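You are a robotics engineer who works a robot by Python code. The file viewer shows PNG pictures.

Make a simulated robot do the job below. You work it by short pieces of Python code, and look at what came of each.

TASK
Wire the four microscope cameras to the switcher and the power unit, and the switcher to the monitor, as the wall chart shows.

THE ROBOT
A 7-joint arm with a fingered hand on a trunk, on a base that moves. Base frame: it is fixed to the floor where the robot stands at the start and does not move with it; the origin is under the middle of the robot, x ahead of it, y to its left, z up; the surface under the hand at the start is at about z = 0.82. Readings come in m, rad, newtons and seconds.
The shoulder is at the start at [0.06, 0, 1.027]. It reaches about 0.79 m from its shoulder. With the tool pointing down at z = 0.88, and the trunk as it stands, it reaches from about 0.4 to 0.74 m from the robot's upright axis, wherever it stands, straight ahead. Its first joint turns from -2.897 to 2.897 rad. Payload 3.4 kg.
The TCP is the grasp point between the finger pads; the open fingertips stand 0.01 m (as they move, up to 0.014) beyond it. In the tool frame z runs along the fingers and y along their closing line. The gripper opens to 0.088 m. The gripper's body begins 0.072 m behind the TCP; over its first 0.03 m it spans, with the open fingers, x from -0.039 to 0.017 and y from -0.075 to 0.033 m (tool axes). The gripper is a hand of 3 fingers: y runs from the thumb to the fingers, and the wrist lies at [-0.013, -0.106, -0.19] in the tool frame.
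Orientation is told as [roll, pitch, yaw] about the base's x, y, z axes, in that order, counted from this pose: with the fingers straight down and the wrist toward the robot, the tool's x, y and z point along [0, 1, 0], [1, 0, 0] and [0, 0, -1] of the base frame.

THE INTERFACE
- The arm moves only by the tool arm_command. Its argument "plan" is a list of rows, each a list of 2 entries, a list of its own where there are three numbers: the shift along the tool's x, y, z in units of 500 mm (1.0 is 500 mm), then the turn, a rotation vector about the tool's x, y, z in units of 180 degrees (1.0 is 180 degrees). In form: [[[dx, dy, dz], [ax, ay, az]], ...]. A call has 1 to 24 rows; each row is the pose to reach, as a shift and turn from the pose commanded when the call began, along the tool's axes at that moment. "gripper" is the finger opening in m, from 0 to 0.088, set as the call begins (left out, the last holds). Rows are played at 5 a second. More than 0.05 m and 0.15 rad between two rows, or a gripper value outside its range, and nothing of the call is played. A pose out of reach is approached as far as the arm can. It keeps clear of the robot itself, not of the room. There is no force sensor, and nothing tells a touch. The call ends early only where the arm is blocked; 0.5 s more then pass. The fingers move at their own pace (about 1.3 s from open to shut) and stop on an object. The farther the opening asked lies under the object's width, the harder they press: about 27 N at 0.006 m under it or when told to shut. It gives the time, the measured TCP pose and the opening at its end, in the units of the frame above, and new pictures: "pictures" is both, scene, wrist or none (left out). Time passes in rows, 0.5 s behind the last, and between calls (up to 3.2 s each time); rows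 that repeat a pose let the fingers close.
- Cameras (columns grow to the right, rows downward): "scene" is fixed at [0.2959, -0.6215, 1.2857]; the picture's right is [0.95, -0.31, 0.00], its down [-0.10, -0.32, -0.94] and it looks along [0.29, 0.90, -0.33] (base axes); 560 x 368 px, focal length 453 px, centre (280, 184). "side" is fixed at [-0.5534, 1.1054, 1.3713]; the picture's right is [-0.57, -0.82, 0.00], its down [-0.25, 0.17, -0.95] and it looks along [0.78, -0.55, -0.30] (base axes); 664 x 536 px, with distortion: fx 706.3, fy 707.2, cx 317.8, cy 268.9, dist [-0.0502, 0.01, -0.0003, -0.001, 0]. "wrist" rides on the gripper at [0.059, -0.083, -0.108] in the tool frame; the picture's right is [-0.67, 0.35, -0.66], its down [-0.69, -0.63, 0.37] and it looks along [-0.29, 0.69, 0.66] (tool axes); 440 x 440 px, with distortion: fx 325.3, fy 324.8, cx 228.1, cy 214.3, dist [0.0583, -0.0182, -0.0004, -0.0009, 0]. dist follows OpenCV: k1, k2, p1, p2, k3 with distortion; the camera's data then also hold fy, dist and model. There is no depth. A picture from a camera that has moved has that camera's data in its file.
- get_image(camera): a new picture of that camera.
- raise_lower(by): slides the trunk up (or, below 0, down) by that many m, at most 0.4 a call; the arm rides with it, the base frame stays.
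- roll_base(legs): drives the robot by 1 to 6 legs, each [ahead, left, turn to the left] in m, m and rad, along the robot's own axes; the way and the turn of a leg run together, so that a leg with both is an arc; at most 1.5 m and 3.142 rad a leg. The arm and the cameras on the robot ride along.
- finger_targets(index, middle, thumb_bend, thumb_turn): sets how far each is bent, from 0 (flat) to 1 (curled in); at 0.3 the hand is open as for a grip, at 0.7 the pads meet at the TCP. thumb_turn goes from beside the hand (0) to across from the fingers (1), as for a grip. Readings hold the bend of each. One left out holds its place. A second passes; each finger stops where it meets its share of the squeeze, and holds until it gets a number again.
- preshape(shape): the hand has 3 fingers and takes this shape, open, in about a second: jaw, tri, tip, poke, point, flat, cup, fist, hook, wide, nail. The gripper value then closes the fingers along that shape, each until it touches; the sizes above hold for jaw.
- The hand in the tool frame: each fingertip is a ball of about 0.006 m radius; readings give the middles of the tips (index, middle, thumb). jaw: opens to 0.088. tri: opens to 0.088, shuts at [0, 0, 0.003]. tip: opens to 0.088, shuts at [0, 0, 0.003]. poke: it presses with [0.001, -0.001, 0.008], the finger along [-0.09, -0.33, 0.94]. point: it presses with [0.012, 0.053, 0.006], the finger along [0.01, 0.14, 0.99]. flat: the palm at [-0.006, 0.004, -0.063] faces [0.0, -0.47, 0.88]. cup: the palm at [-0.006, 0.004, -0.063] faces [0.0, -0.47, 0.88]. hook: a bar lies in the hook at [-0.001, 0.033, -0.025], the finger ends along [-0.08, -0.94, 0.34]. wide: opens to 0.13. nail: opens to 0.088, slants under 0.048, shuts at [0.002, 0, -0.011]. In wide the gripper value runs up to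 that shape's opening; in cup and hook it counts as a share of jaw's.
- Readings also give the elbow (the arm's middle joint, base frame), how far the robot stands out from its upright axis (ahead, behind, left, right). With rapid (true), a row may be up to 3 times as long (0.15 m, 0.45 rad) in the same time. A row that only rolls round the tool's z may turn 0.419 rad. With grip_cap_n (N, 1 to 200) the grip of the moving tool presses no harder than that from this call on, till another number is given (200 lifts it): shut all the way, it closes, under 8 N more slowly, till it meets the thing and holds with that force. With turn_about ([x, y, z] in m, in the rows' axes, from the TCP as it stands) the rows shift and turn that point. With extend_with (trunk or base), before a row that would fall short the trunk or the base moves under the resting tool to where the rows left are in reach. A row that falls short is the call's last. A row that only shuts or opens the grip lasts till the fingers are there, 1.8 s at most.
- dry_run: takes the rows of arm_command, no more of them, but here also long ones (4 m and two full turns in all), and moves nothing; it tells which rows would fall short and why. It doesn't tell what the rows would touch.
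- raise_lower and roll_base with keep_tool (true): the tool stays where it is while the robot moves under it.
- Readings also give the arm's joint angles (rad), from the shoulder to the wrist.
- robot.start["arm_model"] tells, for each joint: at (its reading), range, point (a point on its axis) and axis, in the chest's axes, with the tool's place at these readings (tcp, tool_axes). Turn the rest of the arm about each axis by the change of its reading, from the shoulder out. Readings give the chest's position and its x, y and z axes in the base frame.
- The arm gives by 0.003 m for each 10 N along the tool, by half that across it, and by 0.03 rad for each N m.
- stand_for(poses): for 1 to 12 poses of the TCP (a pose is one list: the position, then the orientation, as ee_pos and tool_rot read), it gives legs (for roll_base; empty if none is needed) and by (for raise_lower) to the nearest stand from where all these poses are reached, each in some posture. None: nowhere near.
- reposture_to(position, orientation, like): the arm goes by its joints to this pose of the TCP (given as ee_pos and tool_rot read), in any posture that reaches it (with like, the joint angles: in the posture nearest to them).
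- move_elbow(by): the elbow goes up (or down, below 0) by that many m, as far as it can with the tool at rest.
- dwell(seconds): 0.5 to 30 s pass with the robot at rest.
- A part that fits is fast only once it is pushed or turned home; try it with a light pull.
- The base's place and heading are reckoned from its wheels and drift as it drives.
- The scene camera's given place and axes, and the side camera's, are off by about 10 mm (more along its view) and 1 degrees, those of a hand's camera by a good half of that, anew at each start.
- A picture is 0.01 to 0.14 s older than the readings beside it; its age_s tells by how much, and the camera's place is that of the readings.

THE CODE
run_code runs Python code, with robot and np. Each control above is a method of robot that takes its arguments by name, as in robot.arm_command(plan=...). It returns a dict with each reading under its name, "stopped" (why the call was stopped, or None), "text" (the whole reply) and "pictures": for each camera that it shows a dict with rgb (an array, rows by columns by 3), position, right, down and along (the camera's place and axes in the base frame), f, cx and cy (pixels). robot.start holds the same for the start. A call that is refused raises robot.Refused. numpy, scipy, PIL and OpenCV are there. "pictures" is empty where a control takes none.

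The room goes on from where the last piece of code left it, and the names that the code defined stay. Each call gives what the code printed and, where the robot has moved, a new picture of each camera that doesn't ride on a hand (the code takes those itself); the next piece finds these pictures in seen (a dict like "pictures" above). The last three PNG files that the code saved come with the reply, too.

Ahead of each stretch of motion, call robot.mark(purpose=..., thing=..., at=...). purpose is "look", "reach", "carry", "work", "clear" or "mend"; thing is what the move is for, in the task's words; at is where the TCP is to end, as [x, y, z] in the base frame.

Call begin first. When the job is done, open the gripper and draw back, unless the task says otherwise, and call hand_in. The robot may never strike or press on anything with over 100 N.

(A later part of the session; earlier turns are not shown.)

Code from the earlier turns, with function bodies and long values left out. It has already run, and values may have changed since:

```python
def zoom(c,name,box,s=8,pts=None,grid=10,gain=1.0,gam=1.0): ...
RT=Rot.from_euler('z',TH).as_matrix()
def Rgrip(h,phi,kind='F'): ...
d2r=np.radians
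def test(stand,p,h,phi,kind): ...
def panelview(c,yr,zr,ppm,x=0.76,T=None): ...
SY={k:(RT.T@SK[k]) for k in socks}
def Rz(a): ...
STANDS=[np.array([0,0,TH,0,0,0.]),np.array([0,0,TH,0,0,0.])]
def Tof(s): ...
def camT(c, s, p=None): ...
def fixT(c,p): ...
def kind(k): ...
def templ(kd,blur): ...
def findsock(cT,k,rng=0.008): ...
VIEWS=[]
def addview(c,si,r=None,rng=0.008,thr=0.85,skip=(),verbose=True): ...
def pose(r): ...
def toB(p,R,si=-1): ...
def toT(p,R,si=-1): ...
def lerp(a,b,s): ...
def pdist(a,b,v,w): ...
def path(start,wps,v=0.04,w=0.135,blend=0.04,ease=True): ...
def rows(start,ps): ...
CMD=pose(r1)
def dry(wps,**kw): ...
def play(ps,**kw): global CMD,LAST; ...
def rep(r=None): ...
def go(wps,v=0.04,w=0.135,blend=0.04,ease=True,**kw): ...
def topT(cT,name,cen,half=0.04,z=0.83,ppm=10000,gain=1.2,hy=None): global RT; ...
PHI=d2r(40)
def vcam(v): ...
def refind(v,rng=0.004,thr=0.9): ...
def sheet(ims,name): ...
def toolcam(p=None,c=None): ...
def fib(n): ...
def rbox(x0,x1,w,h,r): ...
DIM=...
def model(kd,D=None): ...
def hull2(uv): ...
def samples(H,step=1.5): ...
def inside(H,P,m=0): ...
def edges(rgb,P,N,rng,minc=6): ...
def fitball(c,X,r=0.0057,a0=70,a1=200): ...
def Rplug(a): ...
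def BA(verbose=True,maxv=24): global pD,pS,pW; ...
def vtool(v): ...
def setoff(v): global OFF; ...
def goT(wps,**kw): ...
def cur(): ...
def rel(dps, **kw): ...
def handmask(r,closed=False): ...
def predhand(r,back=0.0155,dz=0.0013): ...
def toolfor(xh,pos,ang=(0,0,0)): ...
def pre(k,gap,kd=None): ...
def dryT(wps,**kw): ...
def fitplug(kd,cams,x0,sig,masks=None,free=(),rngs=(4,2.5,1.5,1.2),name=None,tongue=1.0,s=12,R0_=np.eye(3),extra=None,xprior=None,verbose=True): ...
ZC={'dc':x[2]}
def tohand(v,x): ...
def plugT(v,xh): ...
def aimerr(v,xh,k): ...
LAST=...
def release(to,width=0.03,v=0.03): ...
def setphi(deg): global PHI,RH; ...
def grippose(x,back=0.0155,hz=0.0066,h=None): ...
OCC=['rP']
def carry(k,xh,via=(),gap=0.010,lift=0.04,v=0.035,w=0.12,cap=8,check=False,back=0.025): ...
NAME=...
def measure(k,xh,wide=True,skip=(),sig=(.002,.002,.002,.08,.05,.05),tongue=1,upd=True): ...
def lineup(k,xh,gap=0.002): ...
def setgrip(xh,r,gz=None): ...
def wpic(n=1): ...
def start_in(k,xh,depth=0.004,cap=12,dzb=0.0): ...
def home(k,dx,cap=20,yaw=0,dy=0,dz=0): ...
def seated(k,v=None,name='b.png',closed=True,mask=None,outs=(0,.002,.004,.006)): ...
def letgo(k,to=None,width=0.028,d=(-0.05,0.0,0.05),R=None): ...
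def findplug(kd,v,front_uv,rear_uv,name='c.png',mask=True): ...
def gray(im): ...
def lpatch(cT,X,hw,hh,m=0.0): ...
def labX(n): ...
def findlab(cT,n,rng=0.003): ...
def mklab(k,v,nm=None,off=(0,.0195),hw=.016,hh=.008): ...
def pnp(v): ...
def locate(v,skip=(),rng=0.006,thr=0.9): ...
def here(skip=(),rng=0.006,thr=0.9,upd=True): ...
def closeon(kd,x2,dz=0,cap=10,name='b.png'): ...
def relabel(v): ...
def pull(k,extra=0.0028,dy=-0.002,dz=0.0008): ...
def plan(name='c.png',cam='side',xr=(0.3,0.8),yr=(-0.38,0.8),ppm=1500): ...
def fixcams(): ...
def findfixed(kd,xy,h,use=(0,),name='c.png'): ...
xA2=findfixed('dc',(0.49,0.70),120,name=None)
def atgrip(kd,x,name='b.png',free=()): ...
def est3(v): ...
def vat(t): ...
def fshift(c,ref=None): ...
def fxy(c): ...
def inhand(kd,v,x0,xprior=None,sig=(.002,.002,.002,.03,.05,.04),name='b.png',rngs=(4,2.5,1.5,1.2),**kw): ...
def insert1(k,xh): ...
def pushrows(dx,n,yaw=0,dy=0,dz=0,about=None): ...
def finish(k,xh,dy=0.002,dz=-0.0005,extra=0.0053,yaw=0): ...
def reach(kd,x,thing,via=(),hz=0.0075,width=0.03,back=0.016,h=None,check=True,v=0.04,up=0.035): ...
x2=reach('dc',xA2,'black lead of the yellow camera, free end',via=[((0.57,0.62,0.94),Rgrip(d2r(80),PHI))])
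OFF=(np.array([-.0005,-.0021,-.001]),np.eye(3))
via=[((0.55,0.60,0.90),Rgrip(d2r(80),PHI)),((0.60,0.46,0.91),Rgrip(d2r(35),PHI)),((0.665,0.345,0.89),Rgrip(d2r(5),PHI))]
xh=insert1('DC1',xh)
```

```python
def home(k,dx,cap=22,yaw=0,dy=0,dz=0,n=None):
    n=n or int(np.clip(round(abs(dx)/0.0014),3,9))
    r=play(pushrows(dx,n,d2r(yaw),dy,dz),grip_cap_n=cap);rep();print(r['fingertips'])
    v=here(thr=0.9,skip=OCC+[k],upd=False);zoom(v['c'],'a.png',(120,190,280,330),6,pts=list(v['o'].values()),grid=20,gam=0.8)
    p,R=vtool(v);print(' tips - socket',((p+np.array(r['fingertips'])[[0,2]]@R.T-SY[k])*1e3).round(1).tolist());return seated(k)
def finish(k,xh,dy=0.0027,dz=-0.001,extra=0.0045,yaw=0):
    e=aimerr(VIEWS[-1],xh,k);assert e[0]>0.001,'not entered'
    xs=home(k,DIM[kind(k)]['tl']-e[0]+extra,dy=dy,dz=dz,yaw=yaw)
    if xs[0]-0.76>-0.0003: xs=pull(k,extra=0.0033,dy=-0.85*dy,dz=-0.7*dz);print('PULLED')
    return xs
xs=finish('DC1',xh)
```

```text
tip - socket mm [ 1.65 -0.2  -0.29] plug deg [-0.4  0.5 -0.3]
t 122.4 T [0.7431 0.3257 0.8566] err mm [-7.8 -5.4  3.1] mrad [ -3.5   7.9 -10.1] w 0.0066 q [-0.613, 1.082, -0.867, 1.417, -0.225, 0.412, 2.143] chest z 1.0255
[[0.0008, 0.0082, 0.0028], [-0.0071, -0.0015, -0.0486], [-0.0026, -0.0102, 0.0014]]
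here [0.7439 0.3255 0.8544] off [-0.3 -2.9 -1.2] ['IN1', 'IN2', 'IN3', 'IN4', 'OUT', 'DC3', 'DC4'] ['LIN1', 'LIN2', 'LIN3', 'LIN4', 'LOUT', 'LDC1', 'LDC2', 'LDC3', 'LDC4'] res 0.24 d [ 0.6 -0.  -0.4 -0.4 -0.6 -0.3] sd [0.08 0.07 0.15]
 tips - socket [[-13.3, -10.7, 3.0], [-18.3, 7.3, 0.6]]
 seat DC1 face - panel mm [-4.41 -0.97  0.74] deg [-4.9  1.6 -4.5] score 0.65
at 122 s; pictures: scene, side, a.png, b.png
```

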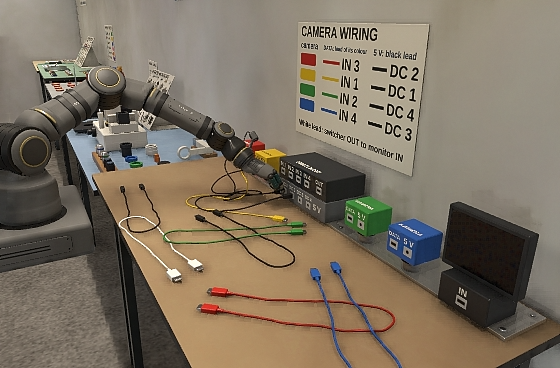

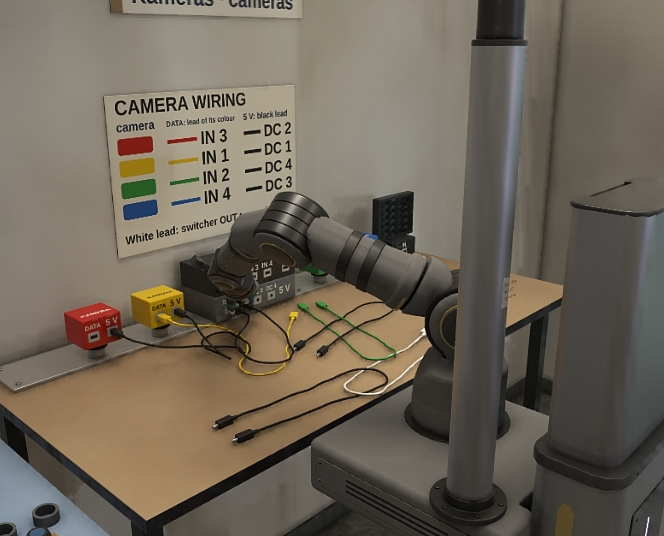

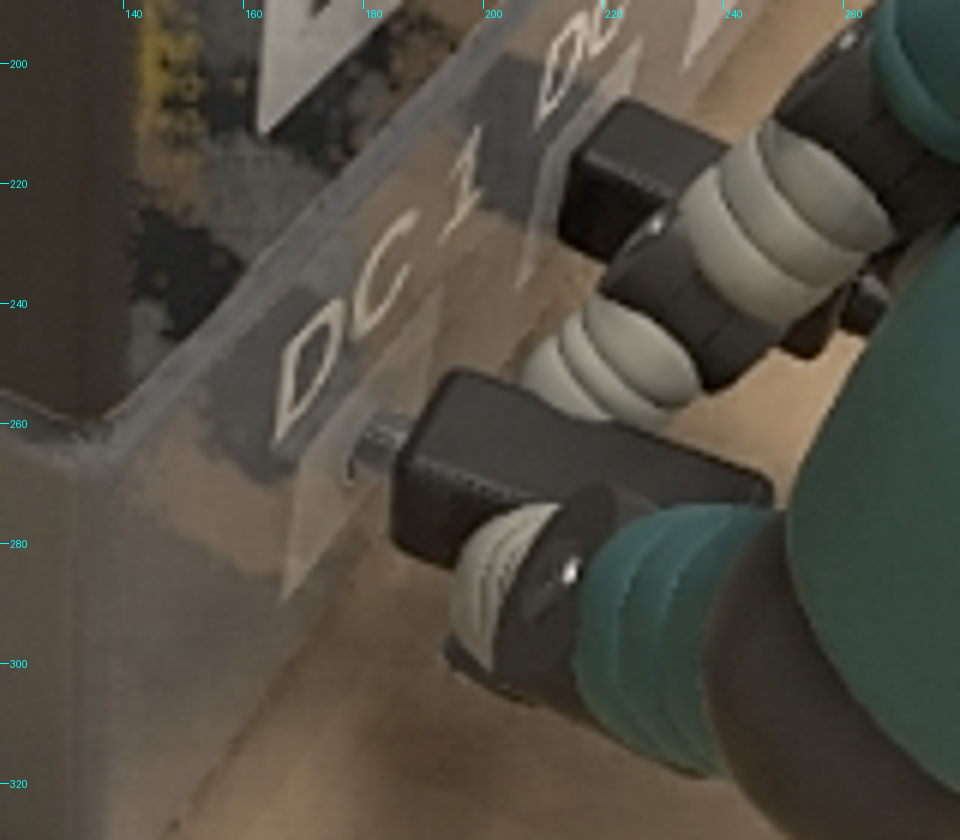

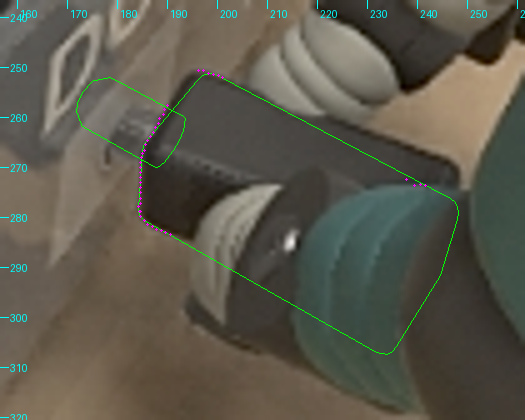

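```python
names=[n for n,v in globals().items() if callable(v) and getattr(v,'__module__',None) in (None,'__main__',globals().get('__name__')) and not n.startswith('_')]
print(DIM,ZC,NAME,PHI,OFF,STANDS)
c=wpic();zoom(c,'a.png',(0,0,440,440),2.5,grid=20)
```

```text
{'dc': {'L': 0.0273, 'W': 0.0113, 'H': 0.0116, 'r': 0.0013, 'tl': 0.0092, 'tw': 0.0053, 'th': 0.0053}, 'usb': {'L': 0.0274, 'W': 0.0156, 'H': 0.0096, 'r': 0.0012, 'tl': 0.009, 'tw': 0.0121, 'th': 0.0042}, 'hd': {'L': 0.026, 'W': 0.02, 'H': 0.011, 'r': 0.0012, 'tl': 0.009, 'tw': 0.014, 'th': 0.0045}} {'dc': np.float64(0.8264375274855122), 'usb': 0.8253} {'rD': 'red lead to red camera DATA', 'yD': 'yellow lead to yellow camera DATA', 'gD': 'green lead to green camera DATA', 'bD': 'blue lead to blue camera DATA', 'rP': 'black lead to red camera 5 V', 'yP': 'black lead to yellow camera 5 V', 'gP': 'black lead to green camera 5 V', 'bP': 'black lead to blue camera 5 V', 'IN1': 'yellow lead to switcher IN 1', 'IN2': 'green lead to switcher IN 2', 'IN3': 'red lead to switcher IN 3', 'IN4': 'blue lead to switcher IN 4', 'OUT': 'white lead to switcher OUT', 'MON': 'white lead to monitor IN', 'DC1': 'black lead of the yellow camera to DC 1', 'DC2': 'black lead of the red camera to DC 2', 'DC3': 'black lead of the blue camera to DC 3', 'DC4': 'black lead of the green camera to DC 4'} 0.7330382858376184 (array([-0.0003, -0.0029, -0.0012]), array([[ 1.    ,  0.0048,  0.0028],
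       [-0.0048,  1.    ,  0.0002],
       [-0.0028, -0.0002,  1.    ]])) [array([ 0.0039,  0.0017,  0.1853,  0.    , -0.    ,  0.    ]), array([ 0.0006,  0.002 ,  0.1846, -0.    , -0.0001,  0.    ])]
at 122 s; pictures: a.png
```

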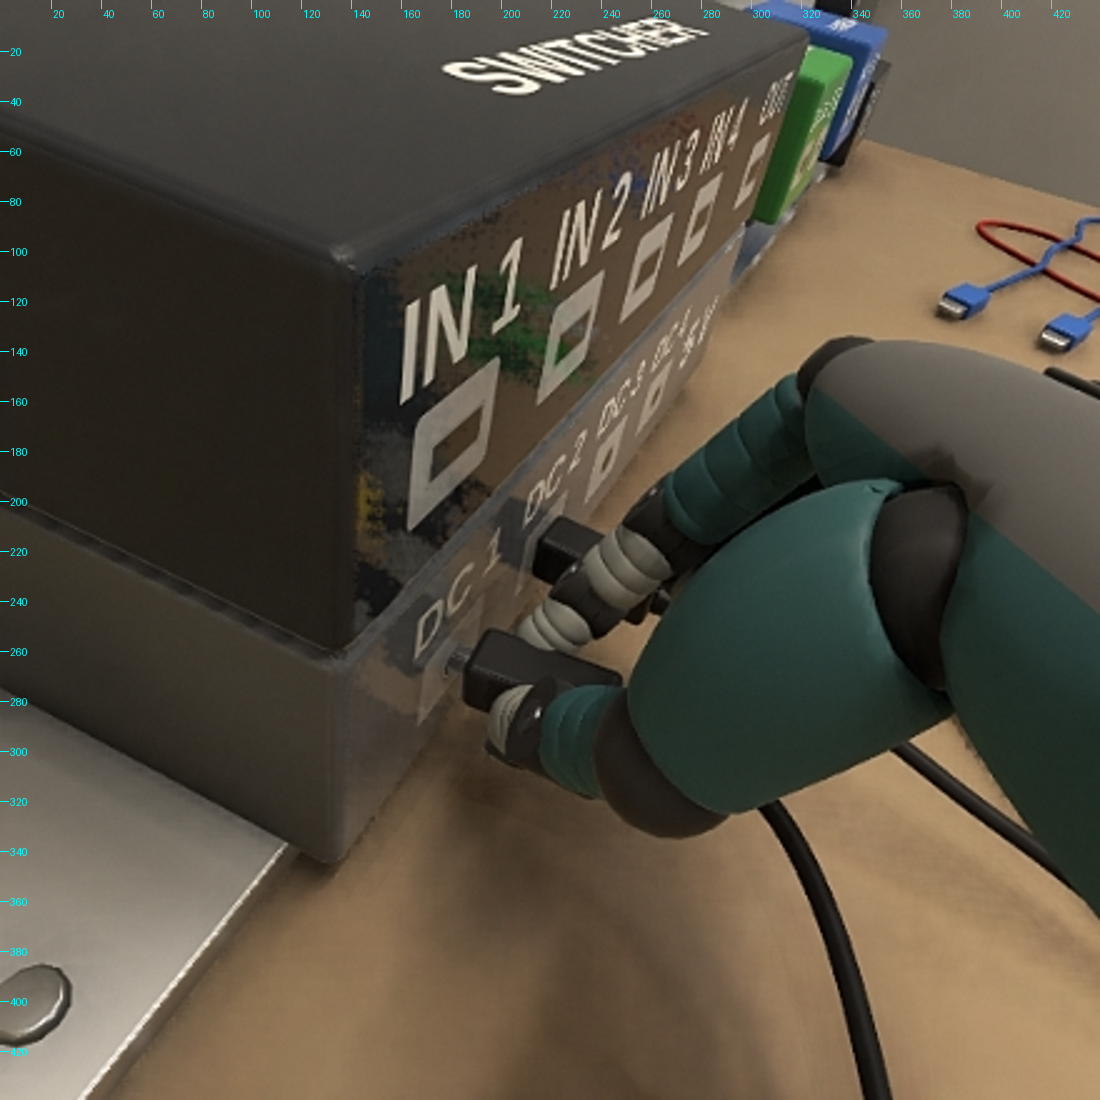

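```python
print(LAST['text'])
v=VIEWS[-1];print(vtool(v)[0],cur()[0]); xs=seated('DC1')
```

```text
time_s: 122.4
ee_pos: [0.6713, 0.4586, 0.8566]
tool_rot: [0.591, -0.09, -1.312]
width: 0.0066
shape: tip
bend: [0.67, 1.0, 0.64, 1.0]
fingertips: [[0.0008, 0.0082, 0.0028], [-0.0071, -0.0015, -0.0486], [-0.0026, -0.0102, 0.0014]]
joint angles: [-0.613, 1.082, -0.867, 1.417, -0.225, 0.412, 2.143]
elbow: [0.2536, 0.59, 1.1295]
joints allow a turn about the tool's z of: [1.222, -3.491]
trunk travel left (down, up): [-0.5, 0.09]
robot x, y, heading: [0.0057, 0.424, 0.185]
stands out: [0.673, 0.245, 0.258, 0.261]
chest position: [0.0043, 0.4239, 1.0255]
chest axes: [[0.9829, 0.1842, 0.0018], [-0.1842, 0.9829, -0.0005], [-0.0019, 0.0001, 1.0]]
[0.7439 0.3255 0.8544] [0.7507 0.3282 0.8524]
 seat DC1 face - panel mm [-4.41 -0.97  0.74] deg [-4.9  1.6 -4.5] score 0.65
at 122 s; pictures: b.png
```

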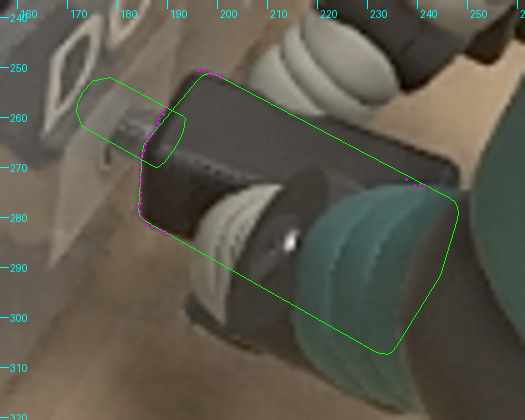

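```python
robot.mark(purpose='work',thing='plug in: '+NAME['DC1'],at=(CMD[0]+RT@np.array([-0.0015,0.002,-0.001])).tolist())
xs=home('DC1',-0.0015,dy=0.002,dz=-0.001,cap=25)
```

```text
t 123.3 T [0.7467 0.329  0.8528] err mm [-2.8 -4.1  0.3] mrad [-3.3  4.9 -5.8] w 0.0065 q [-0.616, 1.091, -0.869, 1.412, -0.223, 0.41, 2.149] chest z 1.026
[[0.0008, 0.0082, 0.0028], [-0.0071, -0.0015, -0.0486], [0.0011, -0.0106, 0.0013]]
here [0.7458 0.3272 0.8527] off [-0.3 -2.9 -1.2] ['IN1', 'IN2', 'IN3', 'IN4', 'OUT', 'DC3', 'DC4'] ['LIN1', 'LIN2', 'LIN3', 'LIN4', 'LOUT', 'LDC1', 'LDC2', 'LDC3', 'LDC4'] res 0.22 d [ 1.1  0.4 -0.7 -0.5  0.8  0.7] sd [0.08 0.07 0.15]
 tips - socket [[-11.3, -8.9, 1.3], [-13.3, 9.8, 1.0]]
 seat DC1 face - panel mm [ 0.    0.09 -0.02] deg [-0.3 -0.3 -0.1] score 1.0
at 123 s; pictures: scene, side, a.png, b.png
```

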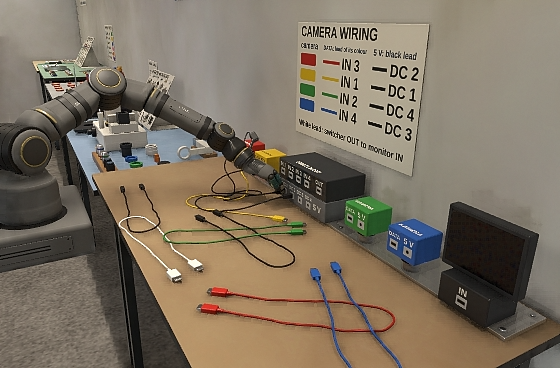

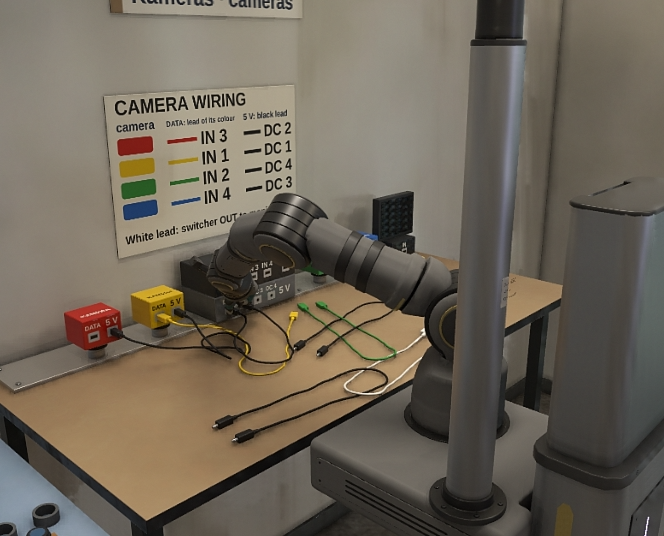

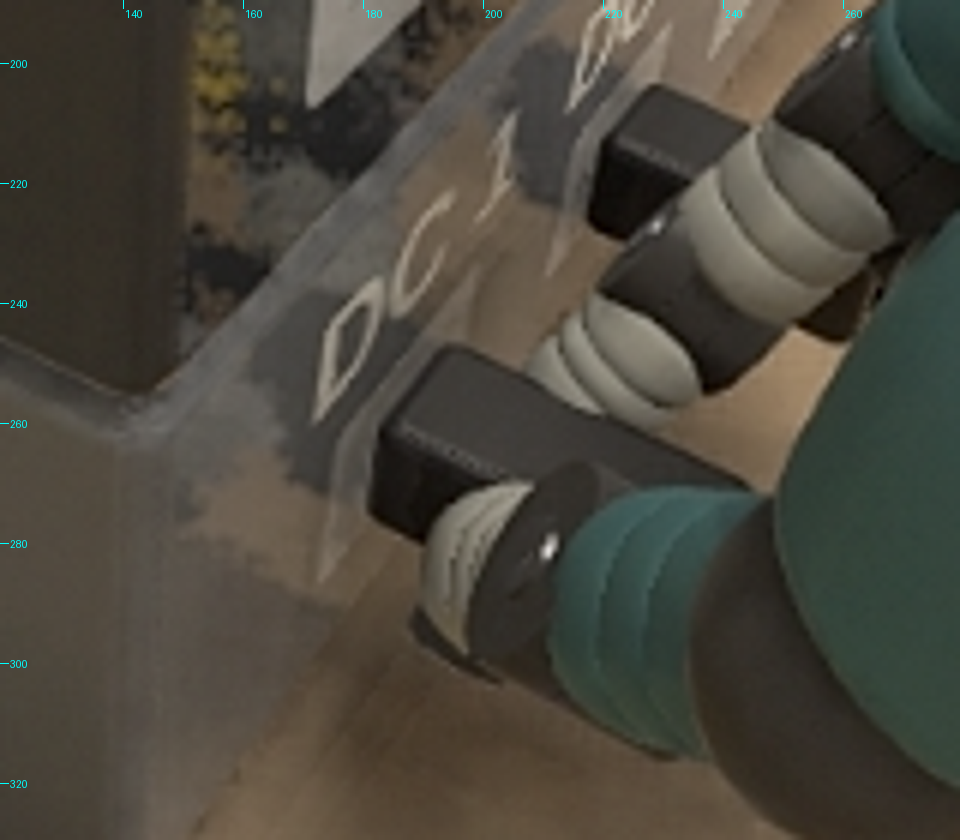

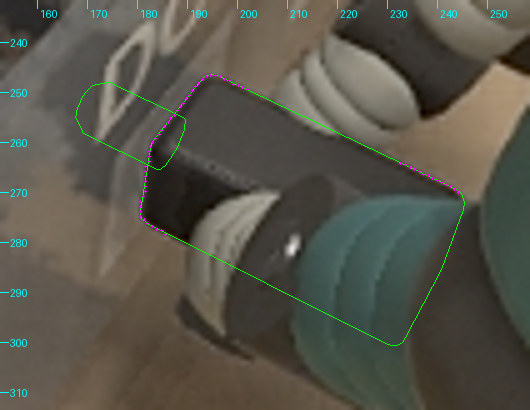

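```python
print(vtool(VIEWS[-1])[0]-cur()[0])
xs=pull('DC1',extra=0.0033,dy=-0.003,dz=0.001)
print(vtool(VIEWS[-1])[0]-cur()[0])
plan('c.png','scene',(0.3,0.8),(-0.2,0.6),1500)
```

```text
[-0.0033 -0.003   0.0013]
t 124.2 T [0.7433 0.3291 0.8526] err mm [ 0.4 -1.  -0.9] mrad [-2.   1.   1.6] w 0.0067 q [-0.628, 1.08, -0.876, 1.442, -0.225, 0.389, 2.15] chest z 1.0258
[[-0.0003, 0.0081, 0.0043], [-0.0071, -0.0015, -0.0486], [0.0029, -0.0114, 0.0024]]
here [0.7436 0.3276 0.8526] off [-0.3 -2.9 -1.2] ['IN1', 'IN2', 'IN3', 'IN4', 'OUT', 'DC3', 'DC4'] ['LIN1', 'LIN2', 'LIN3', 'LIN4', 'LOUT', 'LDC1', 'LDC2', 'LDC3', 'LDC4', 'L5V'] res 0.58 d [ 0.2 -0.6 -0.4  0.   1.2  0.7] sd [0.08 0.07 0.15]
 seat DC1 face - panel mm [-0.2   0.29 -0.16] deg [-3.  -0.5  1.6] score 0.95
[0.0011 0.0004 0.0002]
at 124 s; pictures: scene, side, a.png, b.png, c.png
```

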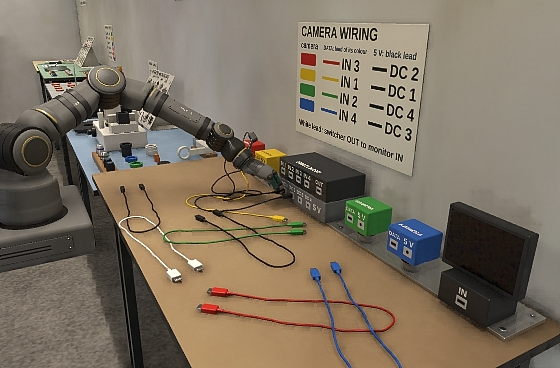

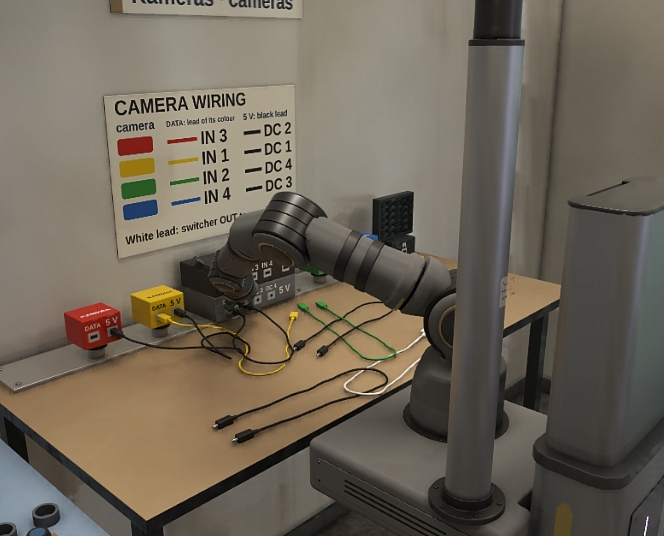

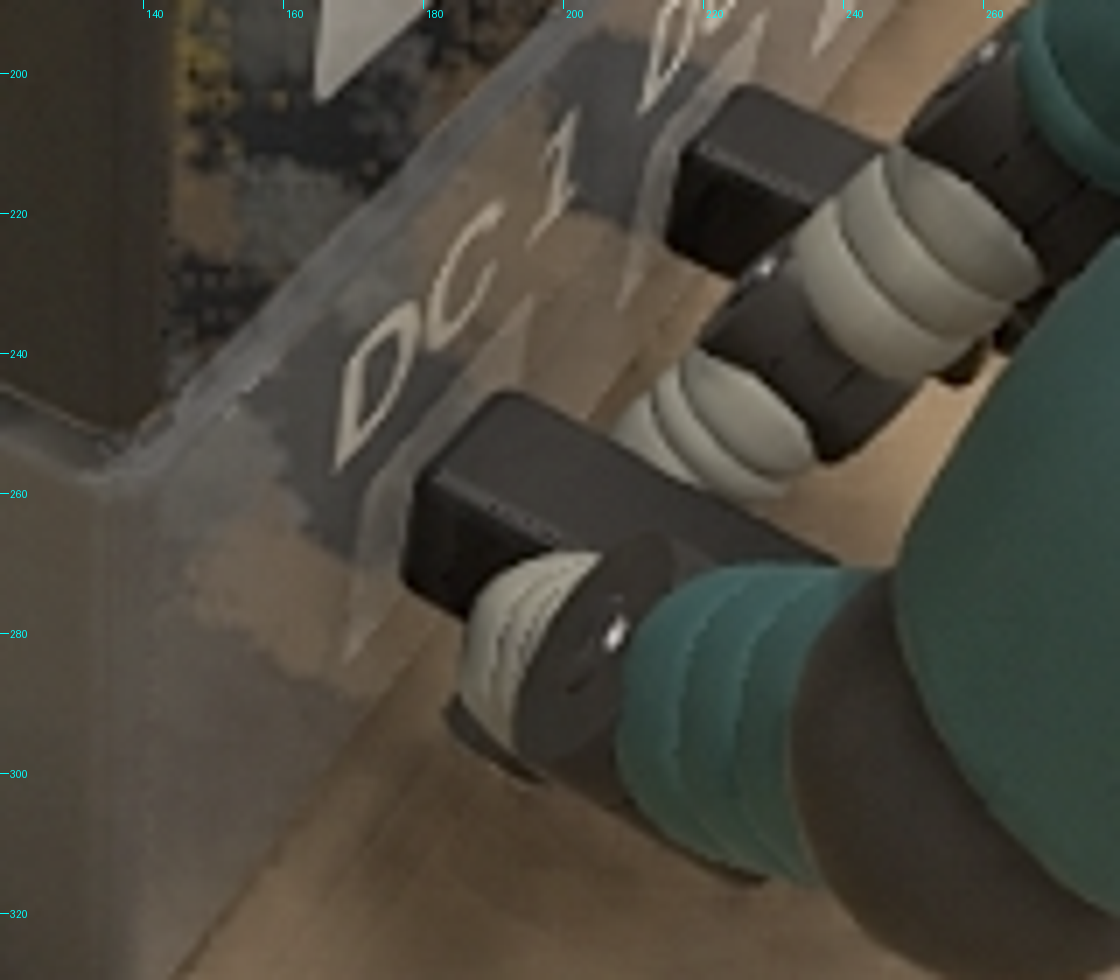

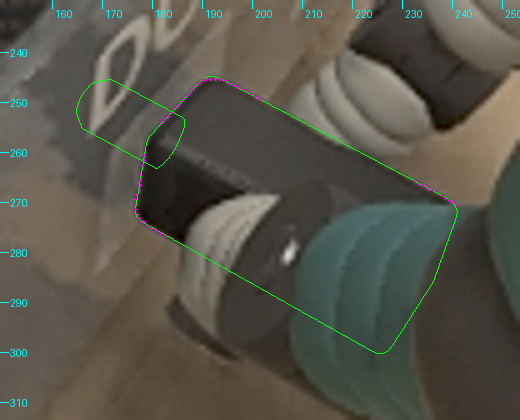

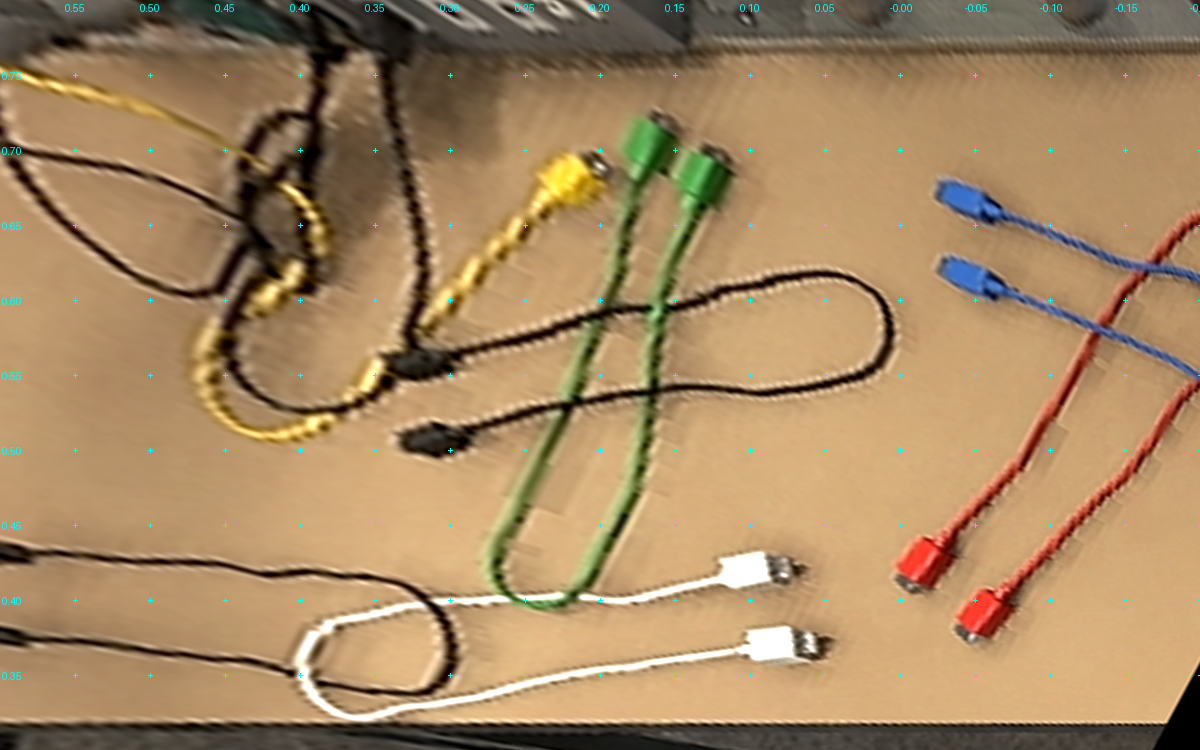

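```python
x0=findfixed('usb',(0.688,0.208),-50,use=(0,),name='a.png');x1=findfixed('usb',(0.688,0.208),-50,use=(1,),name='b.png')
print(x0,np.degrees(x0[3]),x1,np.degrees(x1[3]))
plan('c.png','side',(0.45,0.8),(0.05,0.55),2400)
```

```text
plug [0.6885 0.2079 0.8253] deg [-43.3   0.    0. ] {} sd [1.04 0.99 0.2 ] [2.5 0.1 0.1] n 31 med px 0.12
plug [0.6885 0.2072 0.8253] deg [-48.  -0.   0.] {} sd [1.28 1.36 0.2 ] [5.3 0.1 0.1] n 35 med px 0.09
[ 0.6885  0.2079  0.8253 -0.7566  0.      0.    ] -43.34928663062868 [ 0.6885  0.2072  0.8253 -0.8373 -0.      0.    ] -47.972518423056655
at 124 s; pictures: a.png, b.png, c.png
```

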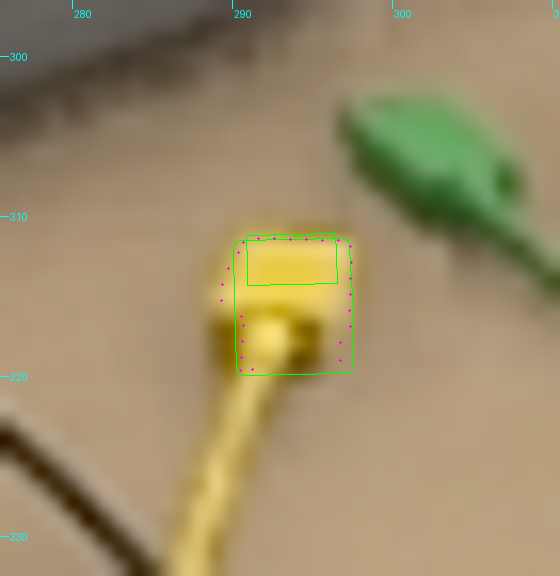

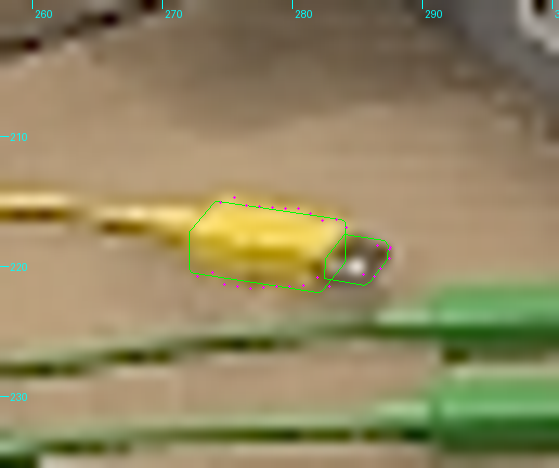

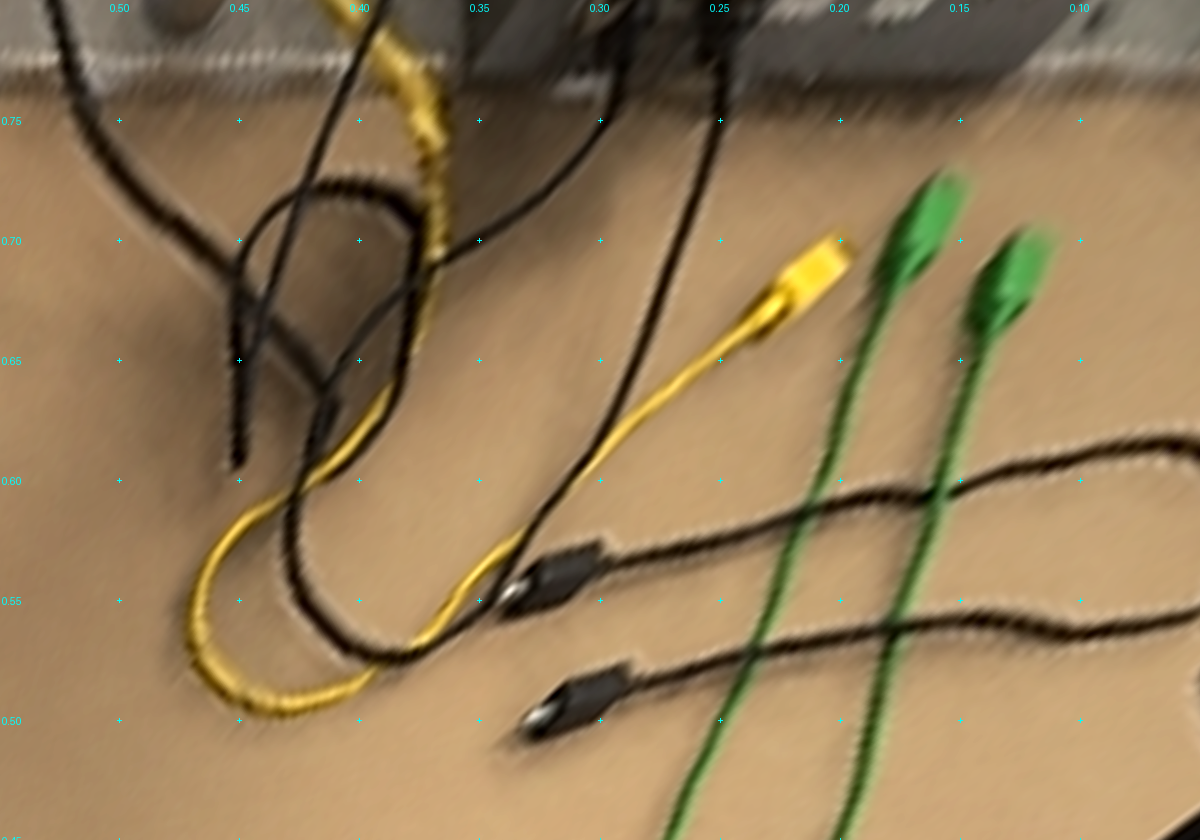

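```python
x=np.r_[0.6885,0.2078,ZC['usb'],d2r(-47),0,0]
G=grippose(x,0.016,0.0075,d2r(-40))
c0=cur()
mid=(c0[0]+[-0.055,-0.035,0.045],Rgrip(d2r(-14),PHI))
dryT([(c0[0]-0.03*c0[1][:,2],c0[1]),mid,(G[0]+[0,0,0.035]-0.012*G[1][:,2],G[1]),G])
v=letgo('DC1',to=[mid],width=0.024)
```

```text
9 every row is in reach
fingertips at the last pose, as now bent (base frame): [[0.622, 0.337, 0.828], [0.591, 0.365, 0.863], [0.632, 0.353, 0.832]]
t 126.7 T [0.6875 0.2944 0.898 ] err mm [-0.3 -0.8 -0.5] mrad [-2.3  2.3  0.7] w 0.0264 q [-0.799, 0.99, -1.059, 1.66, -0.138, 0.476, 2.363] chest z 1.0258
here [0.6877 0.2935 0.8978] off [-0.1 -1.6 -0.7] ['IN2', 'IN3', 'IN4', 'OUT', 'DC3', 'DC4', 'gD', 'gP'] ['LIN3', 'LIN4', 'LOUT', 'LDC1', 'LDC2', 'LDC3', 'LDC4', 'L5V'] res 0.56 d [-0.1 -0.1 -0.7 -0.1  0.1  0.4] sd [0.15 0.12 0.12]
 seat DC1 face - panel mm [-0.58  0.56  0.48] deg [-3.7  0.7  4.4] score 0.83
at 127 s; pictures: scene, side, a.png, b.png
```

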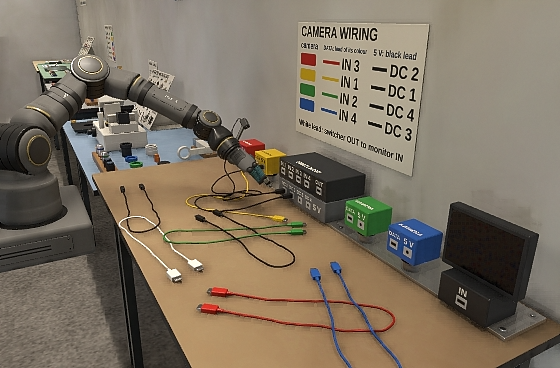

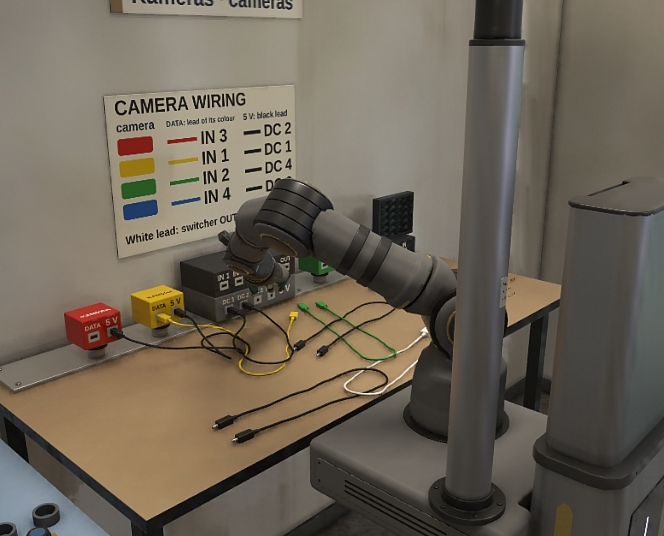

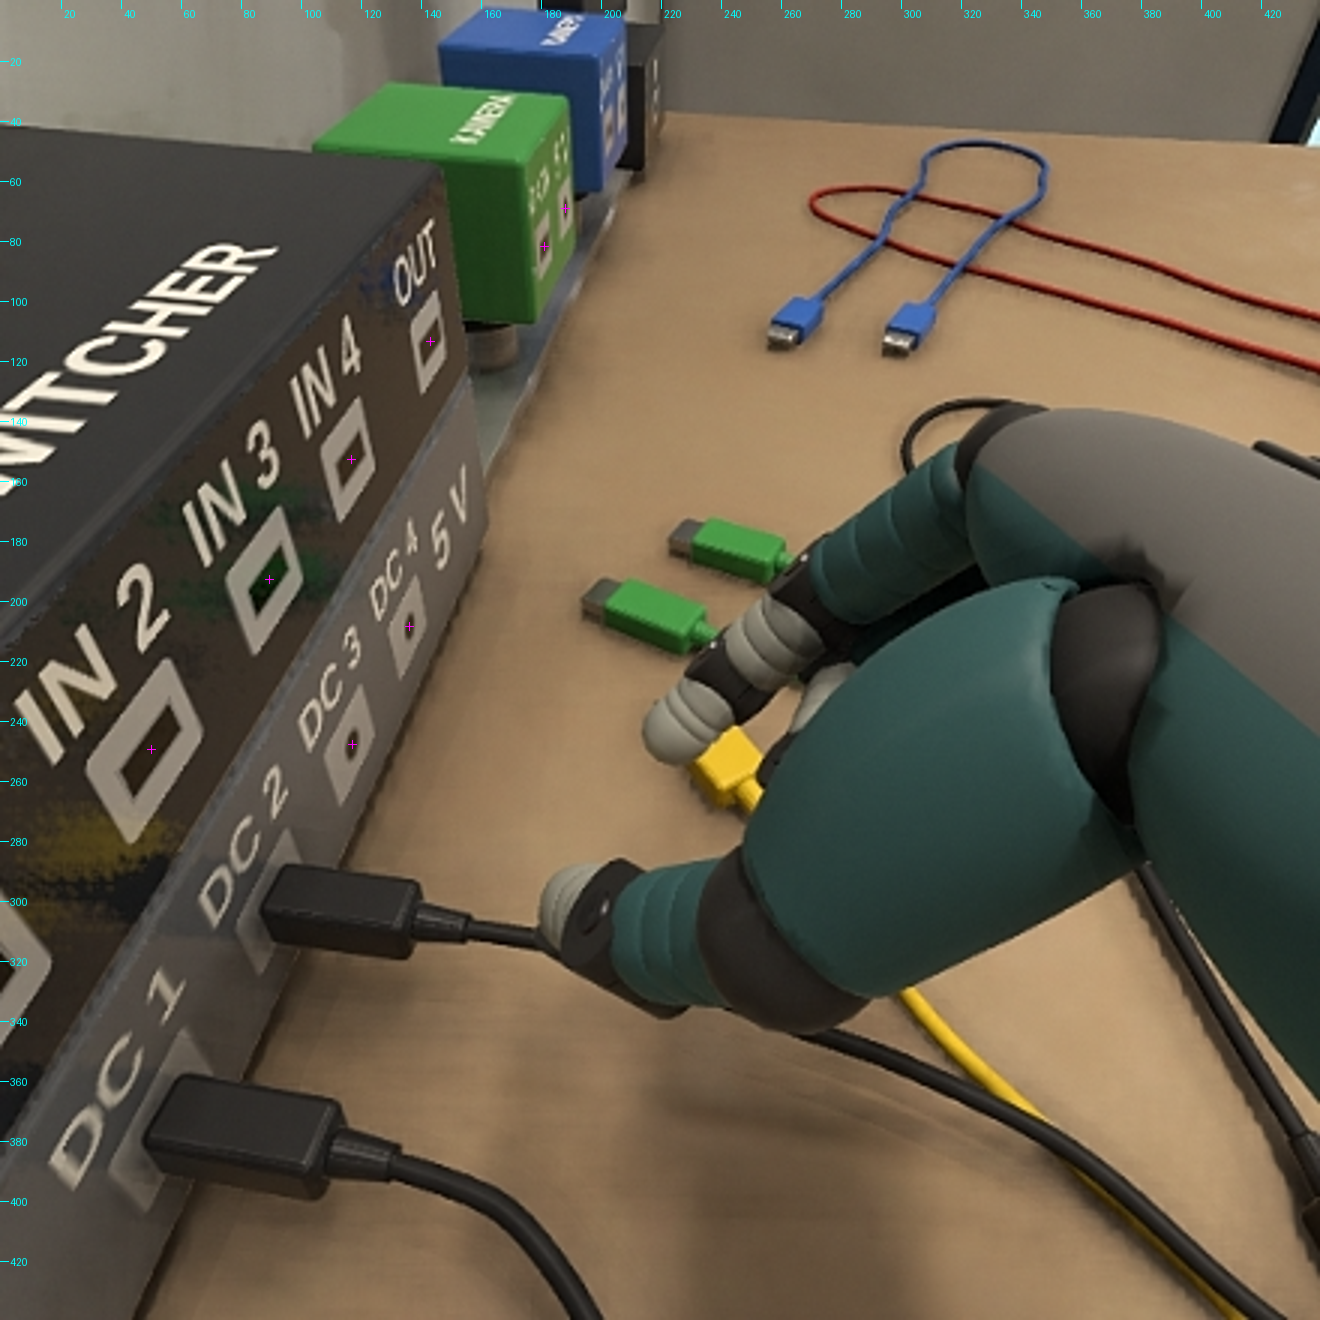

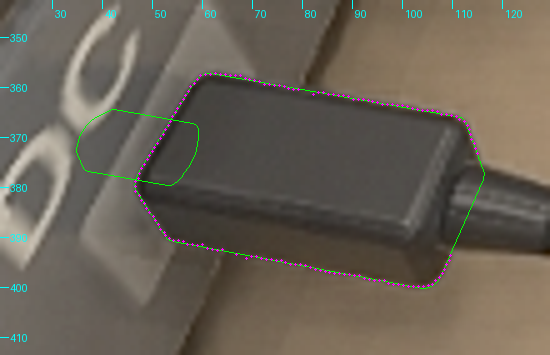

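```python
seated('DC2',closed=False,outs=(0,.002),name=None)
x1,_=fitplug('usb',[vcam(v)],x,[.003,.003,.0002,.08,.002,.002],[handmask(v['r'])],name='a.png',rngs=(5,3,2,1.2))
xg1=findplug('usb',v,(207,198),(232,209),name='c.png');xg2=findplug('usb',v,(235,179),(260,187),name='b.png')
XG=[xg1,xg2]
```

```text
seat DC2 face - panel mm [-0.46  0.31  0.23] deg [-2.8  1.3  1. ] score 0.9
plug [0.6887 0.2067 0.8253] deg [-52.  -0.   0.] {} sd [0.56 0.38 0.2 ] [1.7 0.1 0.1] n 39 med px 0.08
plug [0.7155 0.1611 0.8252] deg [-22.7   0.    0. ] {} sd [0.11 0.26 0.2 ] [0.5 0.1 0.1] n 115 med px 0.12
plug [0.6933 0.1259 0.8253] deg [-18.5   0.    0. ] {} sd [0.13 0.31 0.2 ] [0.7 0.1 0.1] n 98 med px 0.13
at 127 s; pictures: a.png, c.png, b.png
```

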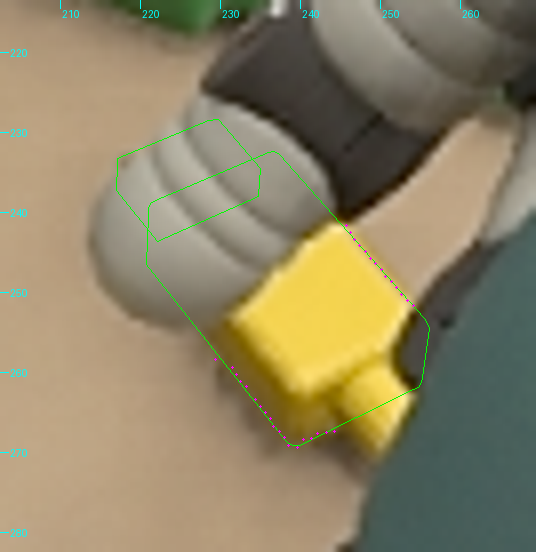

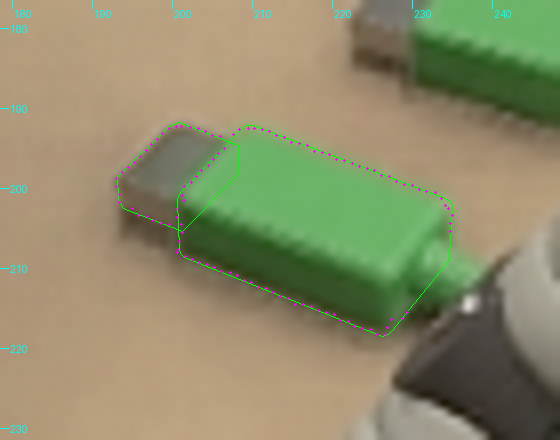

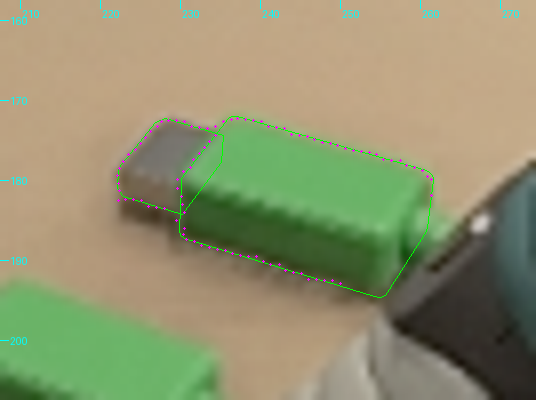

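```python
x2=reach('usb',x1,'yellow lead, free plug',h=d2r(-46),width=0.032,hz=0.007)
zoom(VIEWS[-1]['c'],'a.png',(0,0,440,440),2.5,grid=20)
```

```text
6 every row is in reach
fingertips at the last pose, as now bent (base frame): [[0.616, 0.328, 0.828], [0.601, 0.365, 0.855], [0.638, 0.358, 0.83]]
t 128.7 T [0.6776 0.2211 0.8306] err mm [-0.1 -1.2  0.1] mrad [-5.2 -1.4 -2. ] w 0.033 q [-0.473, 1.347, -1.004, 1.127, 0.047, 1.019, 2.656] chest z 1.0258
here [0.6768 0.2199 0.8316] off [-0.9 -2.4  1. ] [] [] res 0 d [0. 0. 0. 0. 0. 0.] sd [0.8 0.8 0.8]
plug [0.6885 0.2054 0.8255] deg [-52.5  -0.   -0. ] {} sd [0.05 0.15 0.17] [0.2 0.1 0.1] n 189 med px 0.17
balls in plug frame [[-13.8, -22.4, 3.8], [-19.5, 22.9, 5.1]] height [8.5 9.9]
 z by size - rest z, mm 1.21
at 129 s; pictures: scene, side, b.png, a.png
```

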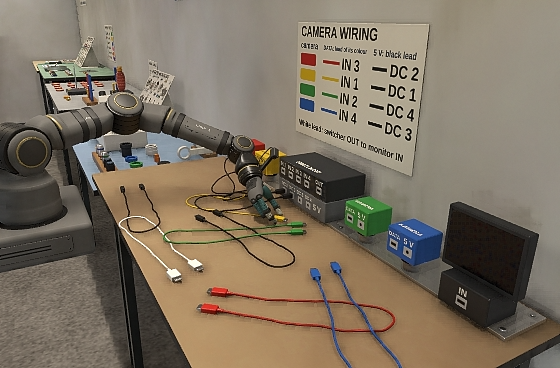

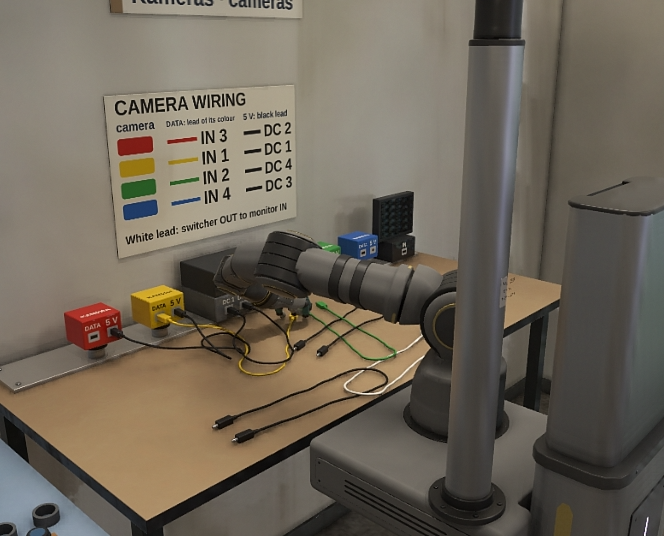

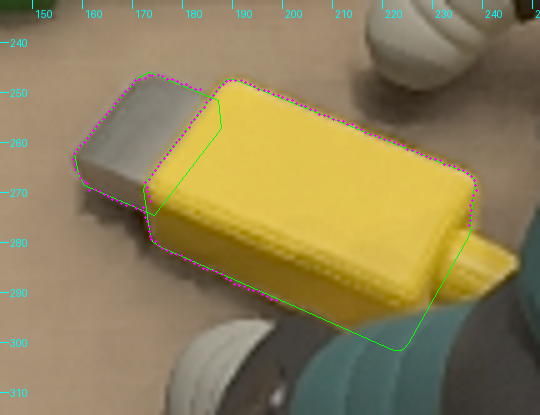

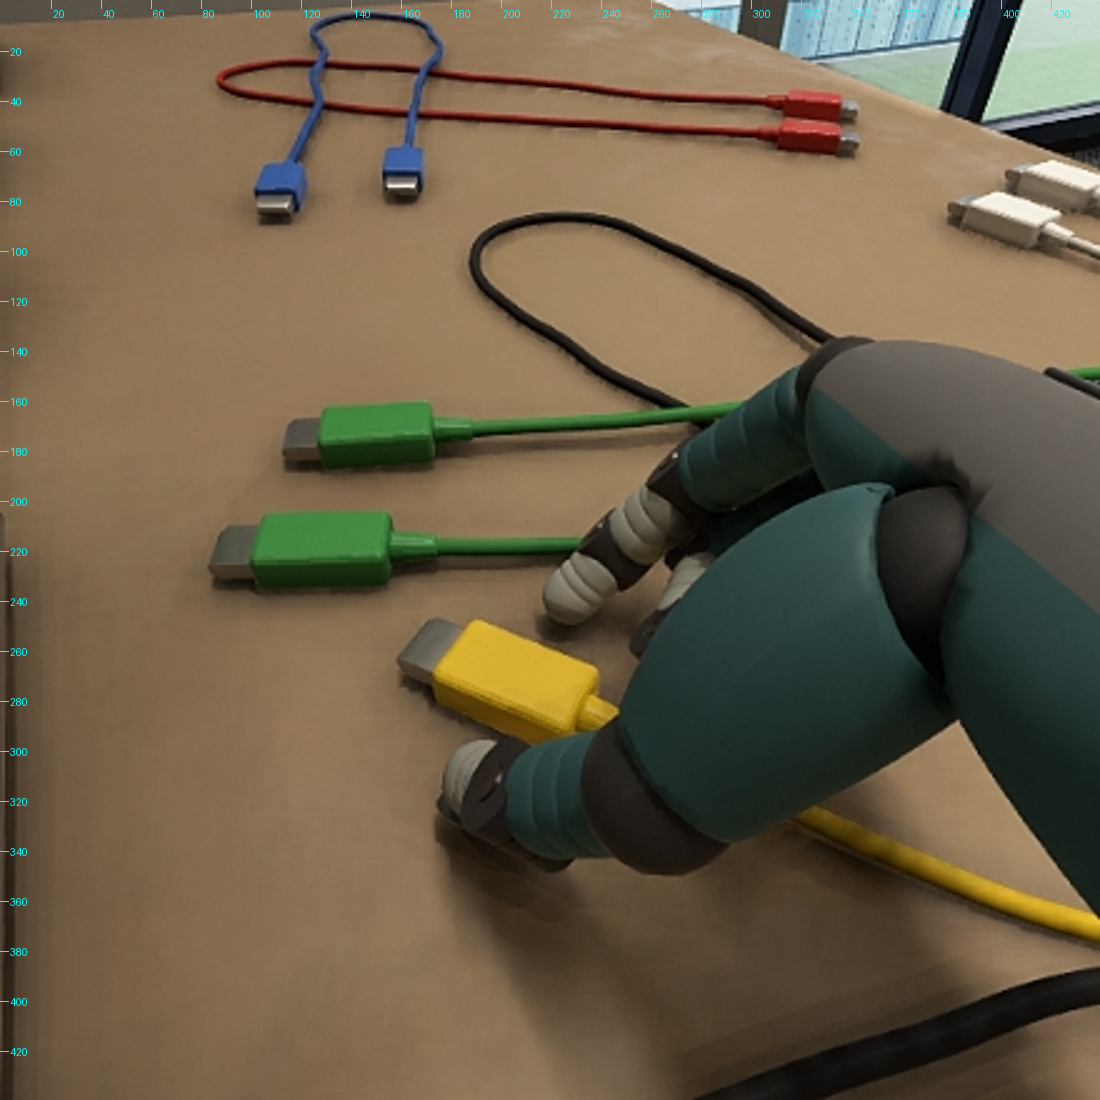

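```python
xh=closeon('usb',x2,-0.0013,cap=10)
OFF=(np.array([-.0005,-.0021,-.001]),np.eye(3))
carry('IN1',xh,[],check=True,lift=0.06,back=0.025)
```

```text
t 129.7 T [0.6765 0.2209 0.8306] err mm [-1.2 -1.4  1.4] mrad [-7.3 -0.6 -2. ] w 0.0142 q [-0.469, 1.351, -1.004, 1.124, 0.047, 1.019, 2.656] chest z 1.0257
[[0.0, 0.012, 0.0039], [-0.0076, -0.0034, -0.0397], [0.0004, -0.0154, 0.0027]] [1.1 0.  2.4]
here [0.6782 0.2204 0.8296] off [-0.9 -2.4  1. ] [] [] res 0 d [0. 0. 0. 0. 0. 0.] sd [0.8 0.8 0.8]
plug [0.6901 0.2075 0.8255] deg [-52.   -0.2  -0.2] {} sd [0.05 0.12 0.14] [0.4 0.4 1. ] n 144 med px 0.13
 in hand [0.0103 0.0003 0.0149] [-5.7  0.1 -0.3] balls [[-13.8, -13.1, 1.2], [-17.0, 14.1, 2.5]] {'g': array([-0.0154,  0.    ,  0.0018]), 'z': np.float64(0.0032640136559156513)}
10 every row is in reach
fingertips at the last pose, as now bent (base frame): [[0.655, 0.456, 0.907], [0.618, 0.461, 0.935], [0.647, 0.482, 0.908]]
at 130 s; pictures: scene, side, b.png
```

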